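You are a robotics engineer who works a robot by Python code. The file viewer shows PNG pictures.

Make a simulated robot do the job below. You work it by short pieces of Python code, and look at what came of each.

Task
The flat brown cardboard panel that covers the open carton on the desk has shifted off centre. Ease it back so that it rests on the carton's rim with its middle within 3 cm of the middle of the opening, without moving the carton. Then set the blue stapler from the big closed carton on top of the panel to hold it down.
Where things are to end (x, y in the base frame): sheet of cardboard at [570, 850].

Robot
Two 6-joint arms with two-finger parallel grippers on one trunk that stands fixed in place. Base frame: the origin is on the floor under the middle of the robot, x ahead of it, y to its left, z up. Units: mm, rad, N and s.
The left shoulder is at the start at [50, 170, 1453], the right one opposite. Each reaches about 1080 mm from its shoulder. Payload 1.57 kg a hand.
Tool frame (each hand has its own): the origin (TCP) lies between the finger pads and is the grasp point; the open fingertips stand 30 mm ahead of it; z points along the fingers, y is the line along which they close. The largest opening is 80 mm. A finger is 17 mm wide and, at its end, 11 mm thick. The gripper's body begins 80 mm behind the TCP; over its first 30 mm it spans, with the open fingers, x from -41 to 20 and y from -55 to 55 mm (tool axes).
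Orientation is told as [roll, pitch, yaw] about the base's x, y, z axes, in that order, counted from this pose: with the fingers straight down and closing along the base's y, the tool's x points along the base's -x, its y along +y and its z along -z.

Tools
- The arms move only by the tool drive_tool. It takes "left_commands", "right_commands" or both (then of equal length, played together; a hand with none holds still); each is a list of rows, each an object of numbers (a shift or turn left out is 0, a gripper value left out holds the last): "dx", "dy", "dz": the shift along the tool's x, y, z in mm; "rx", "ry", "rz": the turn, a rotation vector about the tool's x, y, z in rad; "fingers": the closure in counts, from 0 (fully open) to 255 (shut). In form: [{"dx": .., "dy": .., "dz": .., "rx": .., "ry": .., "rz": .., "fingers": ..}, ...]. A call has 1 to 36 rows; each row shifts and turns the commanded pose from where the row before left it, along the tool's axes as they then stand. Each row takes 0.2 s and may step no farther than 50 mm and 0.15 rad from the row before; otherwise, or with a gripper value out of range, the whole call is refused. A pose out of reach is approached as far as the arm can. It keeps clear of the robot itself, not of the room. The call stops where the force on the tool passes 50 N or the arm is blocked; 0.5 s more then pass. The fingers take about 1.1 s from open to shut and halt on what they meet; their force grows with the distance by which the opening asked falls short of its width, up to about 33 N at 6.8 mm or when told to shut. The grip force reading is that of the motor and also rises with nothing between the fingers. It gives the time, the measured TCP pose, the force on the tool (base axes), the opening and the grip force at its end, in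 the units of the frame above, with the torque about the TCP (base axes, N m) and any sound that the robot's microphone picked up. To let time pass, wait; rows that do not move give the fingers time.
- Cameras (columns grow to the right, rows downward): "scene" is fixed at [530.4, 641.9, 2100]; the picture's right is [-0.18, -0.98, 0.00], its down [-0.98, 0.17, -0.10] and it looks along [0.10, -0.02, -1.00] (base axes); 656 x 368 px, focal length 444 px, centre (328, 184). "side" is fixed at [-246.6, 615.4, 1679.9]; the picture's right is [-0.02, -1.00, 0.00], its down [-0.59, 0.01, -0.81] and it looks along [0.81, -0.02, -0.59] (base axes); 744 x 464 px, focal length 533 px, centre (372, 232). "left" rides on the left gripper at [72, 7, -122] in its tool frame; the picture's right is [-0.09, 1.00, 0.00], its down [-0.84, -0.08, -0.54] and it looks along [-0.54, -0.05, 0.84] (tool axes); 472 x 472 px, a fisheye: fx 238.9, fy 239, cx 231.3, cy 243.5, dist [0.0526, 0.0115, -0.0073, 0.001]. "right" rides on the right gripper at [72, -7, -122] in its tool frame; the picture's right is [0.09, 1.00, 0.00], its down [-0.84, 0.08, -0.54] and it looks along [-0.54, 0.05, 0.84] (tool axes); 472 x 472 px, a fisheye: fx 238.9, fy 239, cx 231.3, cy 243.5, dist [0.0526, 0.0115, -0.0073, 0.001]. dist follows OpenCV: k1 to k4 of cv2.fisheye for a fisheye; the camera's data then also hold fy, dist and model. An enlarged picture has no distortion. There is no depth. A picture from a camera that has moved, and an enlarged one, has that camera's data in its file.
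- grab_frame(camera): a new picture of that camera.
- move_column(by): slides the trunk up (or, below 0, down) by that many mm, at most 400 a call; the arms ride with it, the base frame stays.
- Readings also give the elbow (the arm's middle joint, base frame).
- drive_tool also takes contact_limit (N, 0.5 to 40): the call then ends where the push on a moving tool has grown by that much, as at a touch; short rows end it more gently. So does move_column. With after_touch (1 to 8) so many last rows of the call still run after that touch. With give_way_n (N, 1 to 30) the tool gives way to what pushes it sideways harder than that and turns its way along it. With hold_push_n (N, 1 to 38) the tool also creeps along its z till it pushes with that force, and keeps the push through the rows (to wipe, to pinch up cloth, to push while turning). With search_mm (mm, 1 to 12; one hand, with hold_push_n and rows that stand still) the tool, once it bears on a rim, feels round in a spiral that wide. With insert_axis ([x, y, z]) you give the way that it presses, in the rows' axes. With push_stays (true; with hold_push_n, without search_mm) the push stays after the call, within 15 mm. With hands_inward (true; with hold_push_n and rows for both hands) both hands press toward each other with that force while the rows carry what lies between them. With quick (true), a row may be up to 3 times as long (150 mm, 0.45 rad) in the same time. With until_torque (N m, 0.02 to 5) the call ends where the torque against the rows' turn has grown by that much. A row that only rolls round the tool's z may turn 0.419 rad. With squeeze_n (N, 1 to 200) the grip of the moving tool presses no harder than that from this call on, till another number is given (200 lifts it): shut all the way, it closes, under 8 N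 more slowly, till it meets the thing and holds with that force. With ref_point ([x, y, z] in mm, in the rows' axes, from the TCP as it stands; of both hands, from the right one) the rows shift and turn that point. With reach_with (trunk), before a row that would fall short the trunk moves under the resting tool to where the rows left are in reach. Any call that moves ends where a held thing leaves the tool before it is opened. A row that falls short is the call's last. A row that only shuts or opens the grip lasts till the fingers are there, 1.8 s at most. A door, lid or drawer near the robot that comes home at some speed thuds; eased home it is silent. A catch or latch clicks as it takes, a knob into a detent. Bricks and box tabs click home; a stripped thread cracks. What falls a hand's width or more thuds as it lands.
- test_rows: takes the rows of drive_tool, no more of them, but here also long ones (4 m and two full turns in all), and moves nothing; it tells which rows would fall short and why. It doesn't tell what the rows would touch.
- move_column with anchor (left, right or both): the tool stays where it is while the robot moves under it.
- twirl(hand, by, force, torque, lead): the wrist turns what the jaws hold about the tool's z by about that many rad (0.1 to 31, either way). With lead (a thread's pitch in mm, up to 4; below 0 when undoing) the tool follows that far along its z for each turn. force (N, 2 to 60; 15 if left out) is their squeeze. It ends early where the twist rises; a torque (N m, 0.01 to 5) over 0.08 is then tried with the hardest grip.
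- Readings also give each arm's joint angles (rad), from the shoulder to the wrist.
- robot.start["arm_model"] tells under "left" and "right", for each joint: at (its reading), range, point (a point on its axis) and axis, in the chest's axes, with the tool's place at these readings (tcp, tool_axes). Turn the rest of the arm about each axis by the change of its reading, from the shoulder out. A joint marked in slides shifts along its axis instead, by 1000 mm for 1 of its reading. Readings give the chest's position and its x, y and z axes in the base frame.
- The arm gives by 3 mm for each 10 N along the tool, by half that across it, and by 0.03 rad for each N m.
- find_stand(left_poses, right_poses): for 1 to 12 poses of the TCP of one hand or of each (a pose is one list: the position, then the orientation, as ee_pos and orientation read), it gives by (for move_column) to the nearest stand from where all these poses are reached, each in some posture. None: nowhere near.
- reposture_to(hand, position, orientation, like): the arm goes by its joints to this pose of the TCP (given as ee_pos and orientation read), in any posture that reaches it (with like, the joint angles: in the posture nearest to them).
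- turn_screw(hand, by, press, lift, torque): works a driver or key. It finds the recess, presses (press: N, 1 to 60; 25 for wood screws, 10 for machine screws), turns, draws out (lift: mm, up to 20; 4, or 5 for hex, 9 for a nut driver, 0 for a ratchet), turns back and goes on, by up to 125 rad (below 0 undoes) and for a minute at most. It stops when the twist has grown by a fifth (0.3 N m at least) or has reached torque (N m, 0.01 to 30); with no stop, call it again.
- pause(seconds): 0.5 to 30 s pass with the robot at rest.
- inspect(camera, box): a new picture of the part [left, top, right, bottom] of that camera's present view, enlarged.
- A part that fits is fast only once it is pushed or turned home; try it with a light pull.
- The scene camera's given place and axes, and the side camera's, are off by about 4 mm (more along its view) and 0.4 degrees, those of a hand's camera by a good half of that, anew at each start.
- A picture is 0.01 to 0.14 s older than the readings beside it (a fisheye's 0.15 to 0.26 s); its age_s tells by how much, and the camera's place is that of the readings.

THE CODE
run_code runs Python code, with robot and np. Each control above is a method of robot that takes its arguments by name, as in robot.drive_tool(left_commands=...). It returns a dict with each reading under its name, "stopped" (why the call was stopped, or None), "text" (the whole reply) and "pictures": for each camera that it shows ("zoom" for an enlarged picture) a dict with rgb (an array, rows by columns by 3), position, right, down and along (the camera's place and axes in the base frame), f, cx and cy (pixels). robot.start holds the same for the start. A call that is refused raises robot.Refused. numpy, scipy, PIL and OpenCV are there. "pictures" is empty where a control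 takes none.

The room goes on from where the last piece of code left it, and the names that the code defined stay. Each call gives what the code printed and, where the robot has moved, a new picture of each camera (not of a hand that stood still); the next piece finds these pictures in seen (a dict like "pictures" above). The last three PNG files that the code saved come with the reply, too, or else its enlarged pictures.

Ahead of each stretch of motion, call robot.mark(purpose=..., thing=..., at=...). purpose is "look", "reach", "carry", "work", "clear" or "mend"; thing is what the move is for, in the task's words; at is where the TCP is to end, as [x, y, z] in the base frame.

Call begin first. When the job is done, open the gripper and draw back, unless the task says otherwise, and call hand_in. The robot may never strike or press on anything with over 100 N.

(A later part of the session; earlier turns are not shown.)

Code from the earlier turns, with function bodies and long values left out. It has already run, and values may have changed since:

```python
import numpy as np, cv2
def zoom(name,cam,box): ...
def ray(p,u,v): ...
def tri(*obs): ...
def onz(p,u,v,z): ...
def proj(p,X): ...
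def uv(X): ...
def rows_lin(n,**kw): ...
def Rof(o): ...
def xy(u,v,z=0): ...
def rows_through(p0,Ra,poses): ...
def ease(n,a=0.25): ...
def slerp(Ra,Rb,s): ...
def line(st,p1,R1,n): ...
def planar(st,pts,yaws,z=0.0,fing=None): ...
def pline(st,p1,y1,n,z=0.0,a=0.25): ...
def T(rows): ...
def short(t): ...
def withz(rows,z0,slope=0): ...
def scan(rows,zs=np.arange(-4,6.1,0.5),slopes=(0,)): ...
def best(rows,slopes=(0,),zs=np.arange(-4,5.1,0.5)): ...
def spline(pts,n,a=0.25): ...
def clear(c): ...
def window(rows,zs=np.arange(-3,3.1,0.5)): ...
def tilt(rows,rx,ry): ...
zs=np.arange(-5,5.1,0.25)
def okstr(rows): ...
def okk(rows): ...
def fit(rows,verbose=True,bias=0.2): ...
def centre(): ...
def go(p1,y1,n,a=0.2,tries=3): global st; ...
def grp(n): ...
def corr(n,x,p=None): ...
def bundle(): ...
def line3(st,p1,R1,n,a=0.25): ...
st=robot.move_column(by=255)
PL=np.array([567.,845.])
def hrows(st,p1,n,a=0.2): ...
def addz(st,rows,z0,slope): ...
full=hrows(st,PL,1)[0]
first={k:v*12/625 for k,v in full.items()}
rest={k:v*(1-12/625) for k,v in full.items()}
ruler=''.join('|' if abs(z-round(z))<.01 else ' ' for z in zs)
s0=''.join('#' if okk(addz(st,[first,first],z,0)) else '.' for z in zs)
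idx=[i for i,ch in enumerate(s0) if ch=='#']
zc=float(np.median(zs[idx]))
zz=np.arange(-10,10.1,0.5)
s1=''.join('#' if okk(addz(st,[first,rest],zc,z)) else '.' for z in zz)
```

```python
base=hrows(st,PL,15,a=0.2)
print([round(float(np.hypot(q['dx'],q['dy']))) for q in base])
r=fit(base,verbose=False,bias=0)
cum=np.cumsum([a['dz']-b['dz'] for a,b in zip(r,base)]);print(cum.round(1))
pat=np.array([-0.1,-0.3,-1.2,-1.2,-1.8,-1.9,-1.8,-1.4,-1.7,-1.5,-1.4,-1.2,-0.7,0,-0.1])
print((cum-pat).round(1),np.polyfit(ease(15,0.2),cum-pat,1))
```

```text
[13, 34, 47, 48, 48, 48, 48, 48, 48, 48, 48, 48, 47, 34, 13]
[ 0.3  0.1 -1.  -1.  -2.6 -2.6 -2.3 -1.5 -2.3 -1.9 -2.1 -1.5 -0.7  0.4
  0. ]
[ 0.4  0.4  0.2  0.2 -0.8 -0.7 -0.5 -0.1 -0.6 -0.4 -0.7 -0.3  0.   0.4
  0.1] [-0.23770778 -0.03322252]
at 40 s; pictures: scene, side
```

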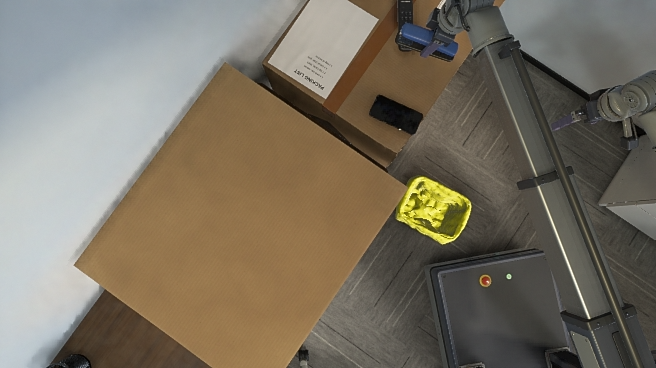

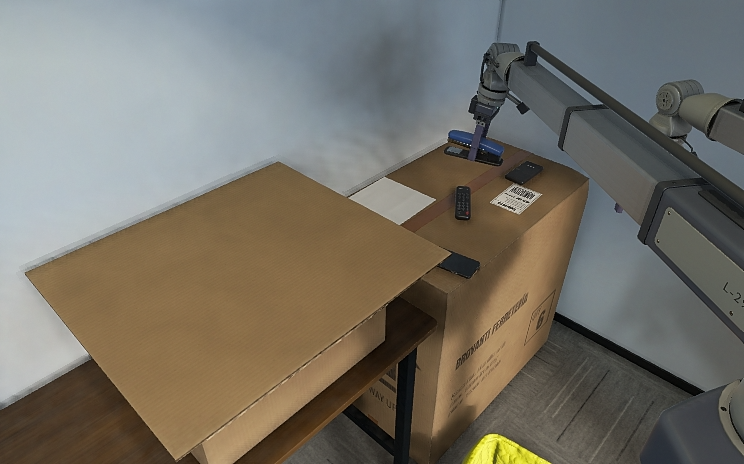

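```python
like=[0.912,0.0,0.209,0.211,-0.028,-1.431,0.146]
done=False
for z in (1089.9,1091.,1088.8,1092.,1087.8):
    try:
        st=robot.reposture_to(hand='left',position=[567.,845.,z],orientation=[0.008,-0.142,1.058],like=like);done=True;break
    except robot.Refused as e:
        print(z,'refused',e)
print(st['text'] if done else 'not moved')
```

```text
t: 42.9
left_ee_pos: [565.9, 844.5, 1090.5]
left_orientation: [0.005, -0.14, 1.056]
left_wrist_force: [0.2, 0.1, -2.3]
left_wrist_torque: [0.0, 0.01, 0.02]
left_gripper_width: 37.4
left_finger_force: 32.7
left_joint angles: [0.911, 0.0, 0.208, 0.209, -0.026, -1.433, 0.147]
left_elbow: [488.0, 736.3, 1310.1]
right_ee_pos: [671.1, 24.7, 1088.8]
right_orientation: [-0.001, 0.001, -0.002]
right_wrist_force: [0.1, 0.2, 0.8]
right_wrist_torque: [0.0, 0.03, 0.02]
right_gripper_width: 79.9
right_finger_force: 0.2
right_joint angles: [-0.302, 0.0, 0.122, 0.127, 0.0, -1.571, 0.302]
right_elbow: [574.7, -6.7, 1310.1]
trunk travel left (down, up): [-815.0, 155.0]
chest position: [1.0, 2.6, 1310.0]
chest axes: [[1.0, 0.0, -0.0005], [0.0, 1.0, -0.0014], [0.0005, 0.0014, 1.0]]
at 43 s; pictures: scene, left, side
```

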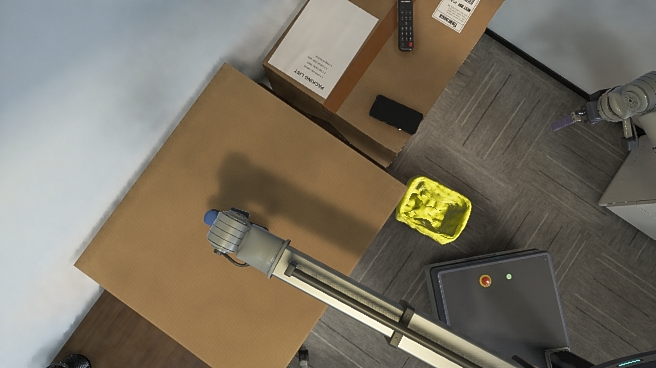

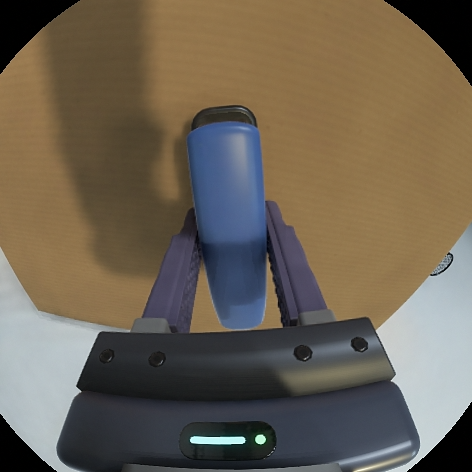

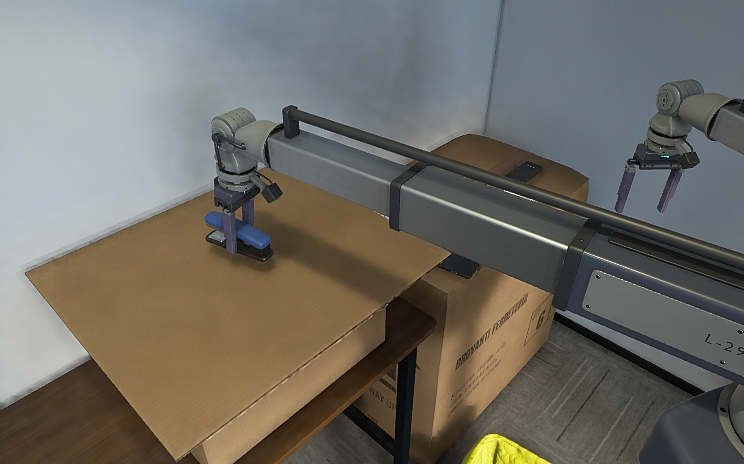

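```python
st=robot.move_column(by=-47,contact_limit=2.8)
print(st['text'])
zoom('sd16','side',[190,200,300,290])
```

```text
t: 46.1
left_ee_pos: [566.1, 845.3, 1048.5]
left_orientation: [0.005, -0.139, 1.056]
left_wrist_force: [0.5, -0.3, -2.3]
left_wrist_torque: [-0.02, 0.02, 0.0]
left_gripper_width: 37.3
left_finger_force: 33.6
left_joint angles: [0.911, 0.0, 0.209, 0.211, -0.026, -1.435, 0.148]
left_elbow: [490.7, 736.7, 1269.1]
right_ee_pos: [669.7, 25.9, 1048.1]
right_orientation: [-0.001, 0.001, -0.002]
right_wrist_force: [0.6, 1.1, -0.6]
right_wrist_torque: [0.01, -0.02, 0.0]
right_gripper_width: 79.9
right_finger_force: 0.0
right_joint angles: [-0.304, 0.0, 0.122, 0.127, 0.0, -1.571, 0.304]
right_elbow: [573.2, -7.7, 1269.3]
trunk travel left (down, up): [-774.0, 196.0]
chest position: [0.8, 1.8, 1267.8]
chest axes: [[1.0, 0.0, -0.0008], [0.0, 1.0, -0.0017], [0.0008, 0.0017, 1.0]]
stopped: the force on the tool changed by as much as was asked; the commanded pose is now the measured one
sd16 (464, 744, 3) {'position': array([-246.6,  615.4, 1679.9]), 'right': array([-0.0247, -0.9997,  0.    ]), 'down': array([-0.5891,  0.0145, -0.8079]), 'along': array([ 0.8077, -0.0199, -0.5893]), 'f': 2746.8, 'cx': 1026.8, 'cy': 165.0, 'age_s': 0.11}
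at 46 s; pictures: scene, right, left, side, sd16.png
```

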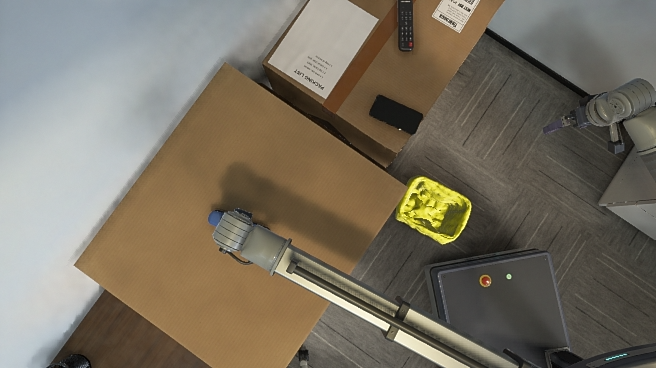

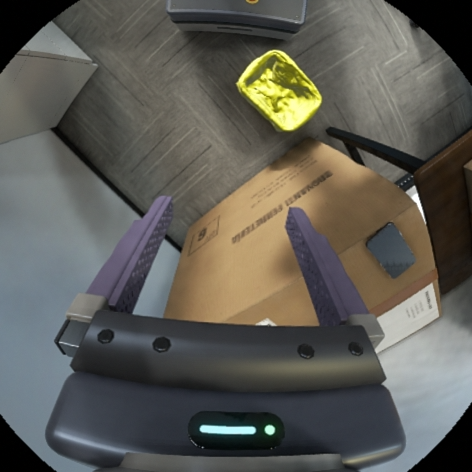

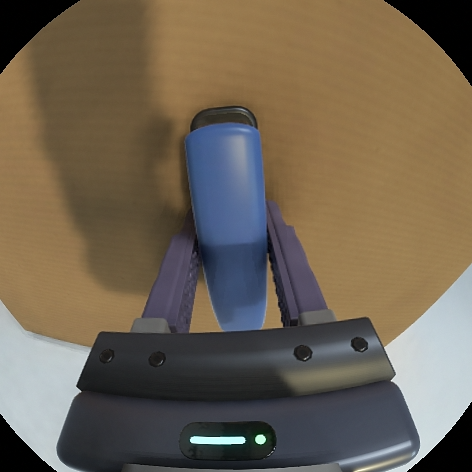

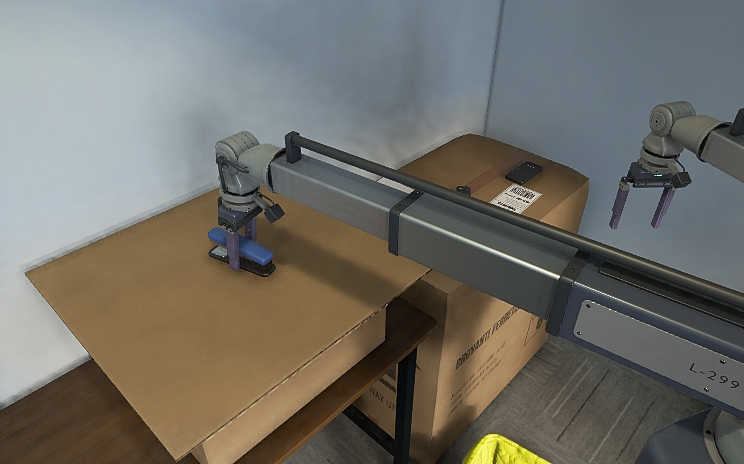

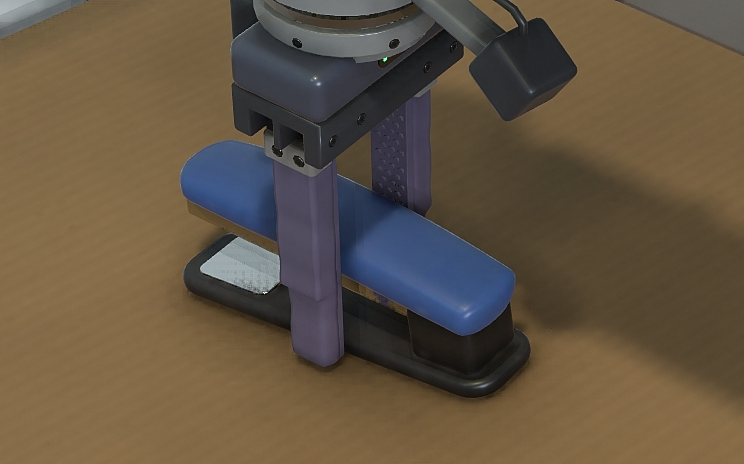

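```python
robot.mark(purpose='clear',thing='blue stapler',at=[566.,845.,1228.])
st=robot.drive_tool(left_commands=[dict(fingers=0)])
print(st['text'][:330])
if st['left_gripper_width']>70:
    st=robot.move_column(by=180)
    print(st['text'])
a=zoom('sc1f','scene',[190,20,290,120]);b=zoom('sc2f','scene',[50,220,150,320]);c=zoom('sd17','side',[130,190,450,464])
```

```text
t: 47.1
left_ee_pos: [567.0, 845.2, 1050.3]
left_orientation: [0.005, -0.136, 1.058]
left_wrist_force: [0.4, -0.5, -0.1]
left_mean force: [-0.11, 0.1, -0.79]
left_wrist_torque: [-0.02, -0.02, -0.03]
left_gripper_width: 79.6
left_finger_force: 0.0
left_joint angles: [0.911, 0.0, 0.209, 0.211, -0.026, -1.436, 0.147]
left_elbow: [4
t: 49.8
left_ee_pos: [566.5, 846.6, 1229.3]
left_orientation: [0.005, -0.14, 1.056]
left_wrist_force: [0.9, -0.3, -0.5]
left_wrist_torque: [-0.03, 0.01, -0.02]
left_gripper_width: 79.6
left_finger_force: 0.1
left_joint angles: [0.911, 0.0, 0.208, 0.211, -0.026, -1.433, 0.148]
left_elbow: [492.9, 735.8, 1449.7]
right_ee_pos: [671.2, 25.9, 1227.9]
right_orientation: [-0.001, 0.001, -0.002]
right_wrist_force: [-0.1, -0.7, -0.4]
right_wrist_torque: [-0.01, 0.0, -0.03]
right_gripper_width: 79.9
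right_finger_force: 0.0
right_joint angles: [-0.304, 0.0, 0.122, 0.127, 0.0, -1.571, 0.304]
right_elbow: [573.9, -2.3, 1449.0]
trunk travel left (down, up): [-954.0, 16.0]
chest position: [1.6, 1.6, 1448.3]
chest axes: [[1.0, 0.0, -0.0006], [0.0, 1.0, -0.0013], [0.0006, 0.0013, 1.0]]
sc1f (368, 656, 3) {'position': array([ 530.4,  641.9, 2100. ]), 'right': array([-0.1755, -0.9845,  0.    ]), 'down': array([-0.9796,  0.1747, -0.0992]), 'along': array([ 0.0977, -0.0174, -0.9951]), 'f': 1632.8, 'cx': 651.8, 'cy': 603.5, 'age_s': 0.067}
sc2f (368, 656, 3) {'position': array([ 530.4,  641.9, 2100. ]), 'right': array([-0.1755, -0.9845,  0.    ]), 'down': array([-0.9796,  0.1747, -0.0992]), 'along': array([ 0.0977, -0.0174, -0.9951]), 'f': 1632.8, 'cx': 1167.0, 'cy': -132.5, 'age_s': 0.067}
sd17 (464, 744, 3) {'position': array([-246.6,  615.4, 1679.9]), 'right': array([-0.0247, -0.9997,  0.    ]), 'down': array([-0.5891,  0.0145, -0.8079]), 'along': array([ 0.8077, -0.0199, -0.5893]), 'f': 902.2, 'cx': 510.9, 'cy': 71.1, 'age_s': 0.08}
at 50 s; pictures: scene, right, left, side, sc1f.png, sc2f.png, sd17.png
```

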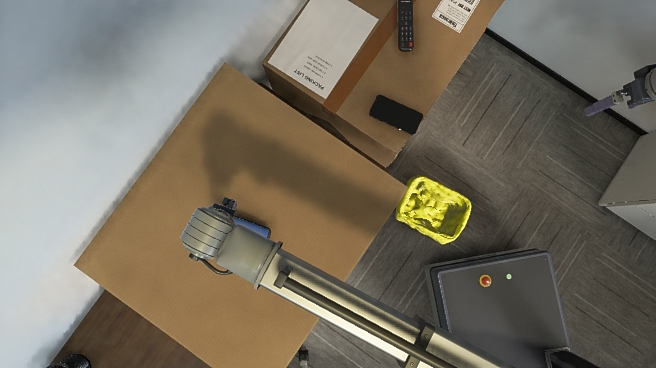

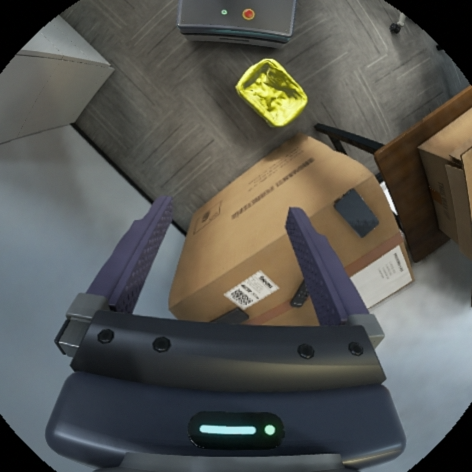

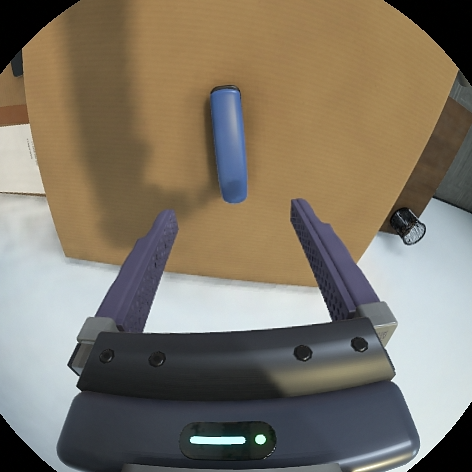

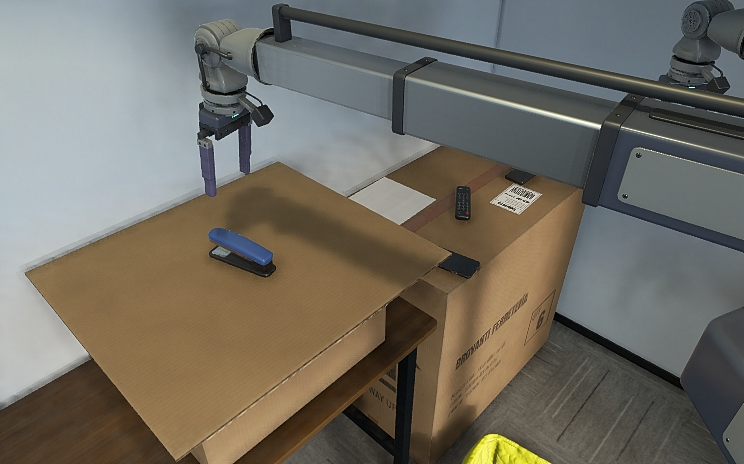

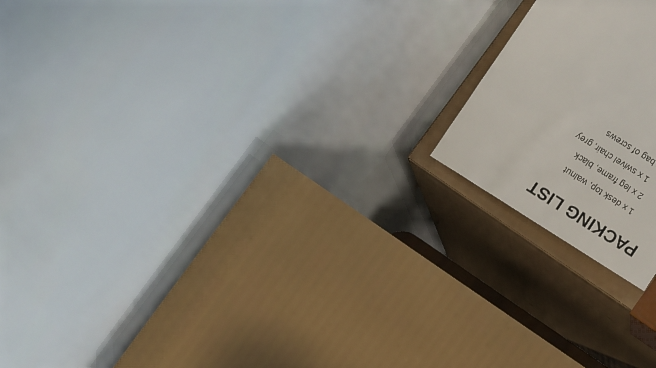

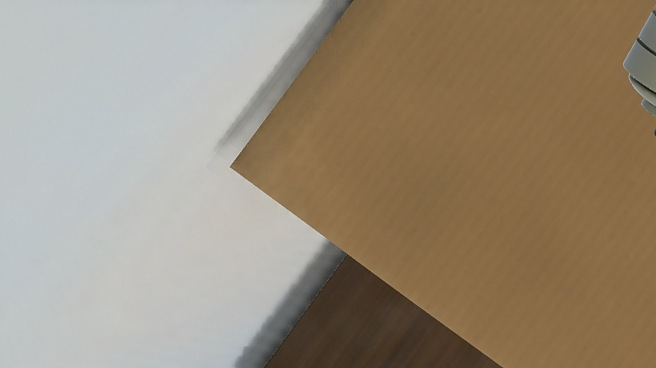

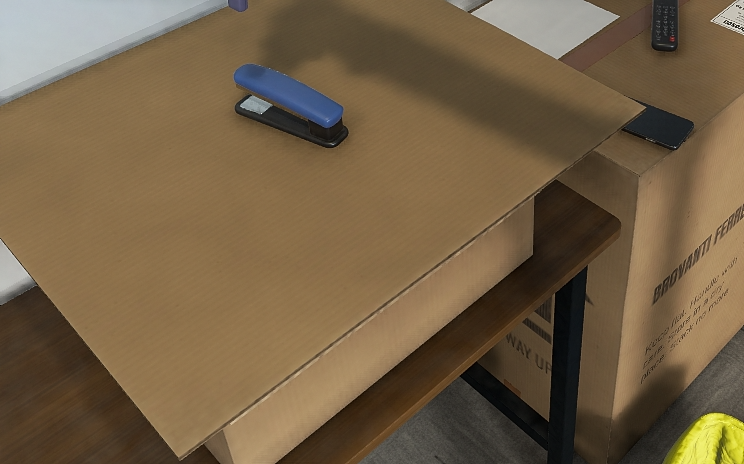

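Request:
hand_in()

```text
Handed in.
```

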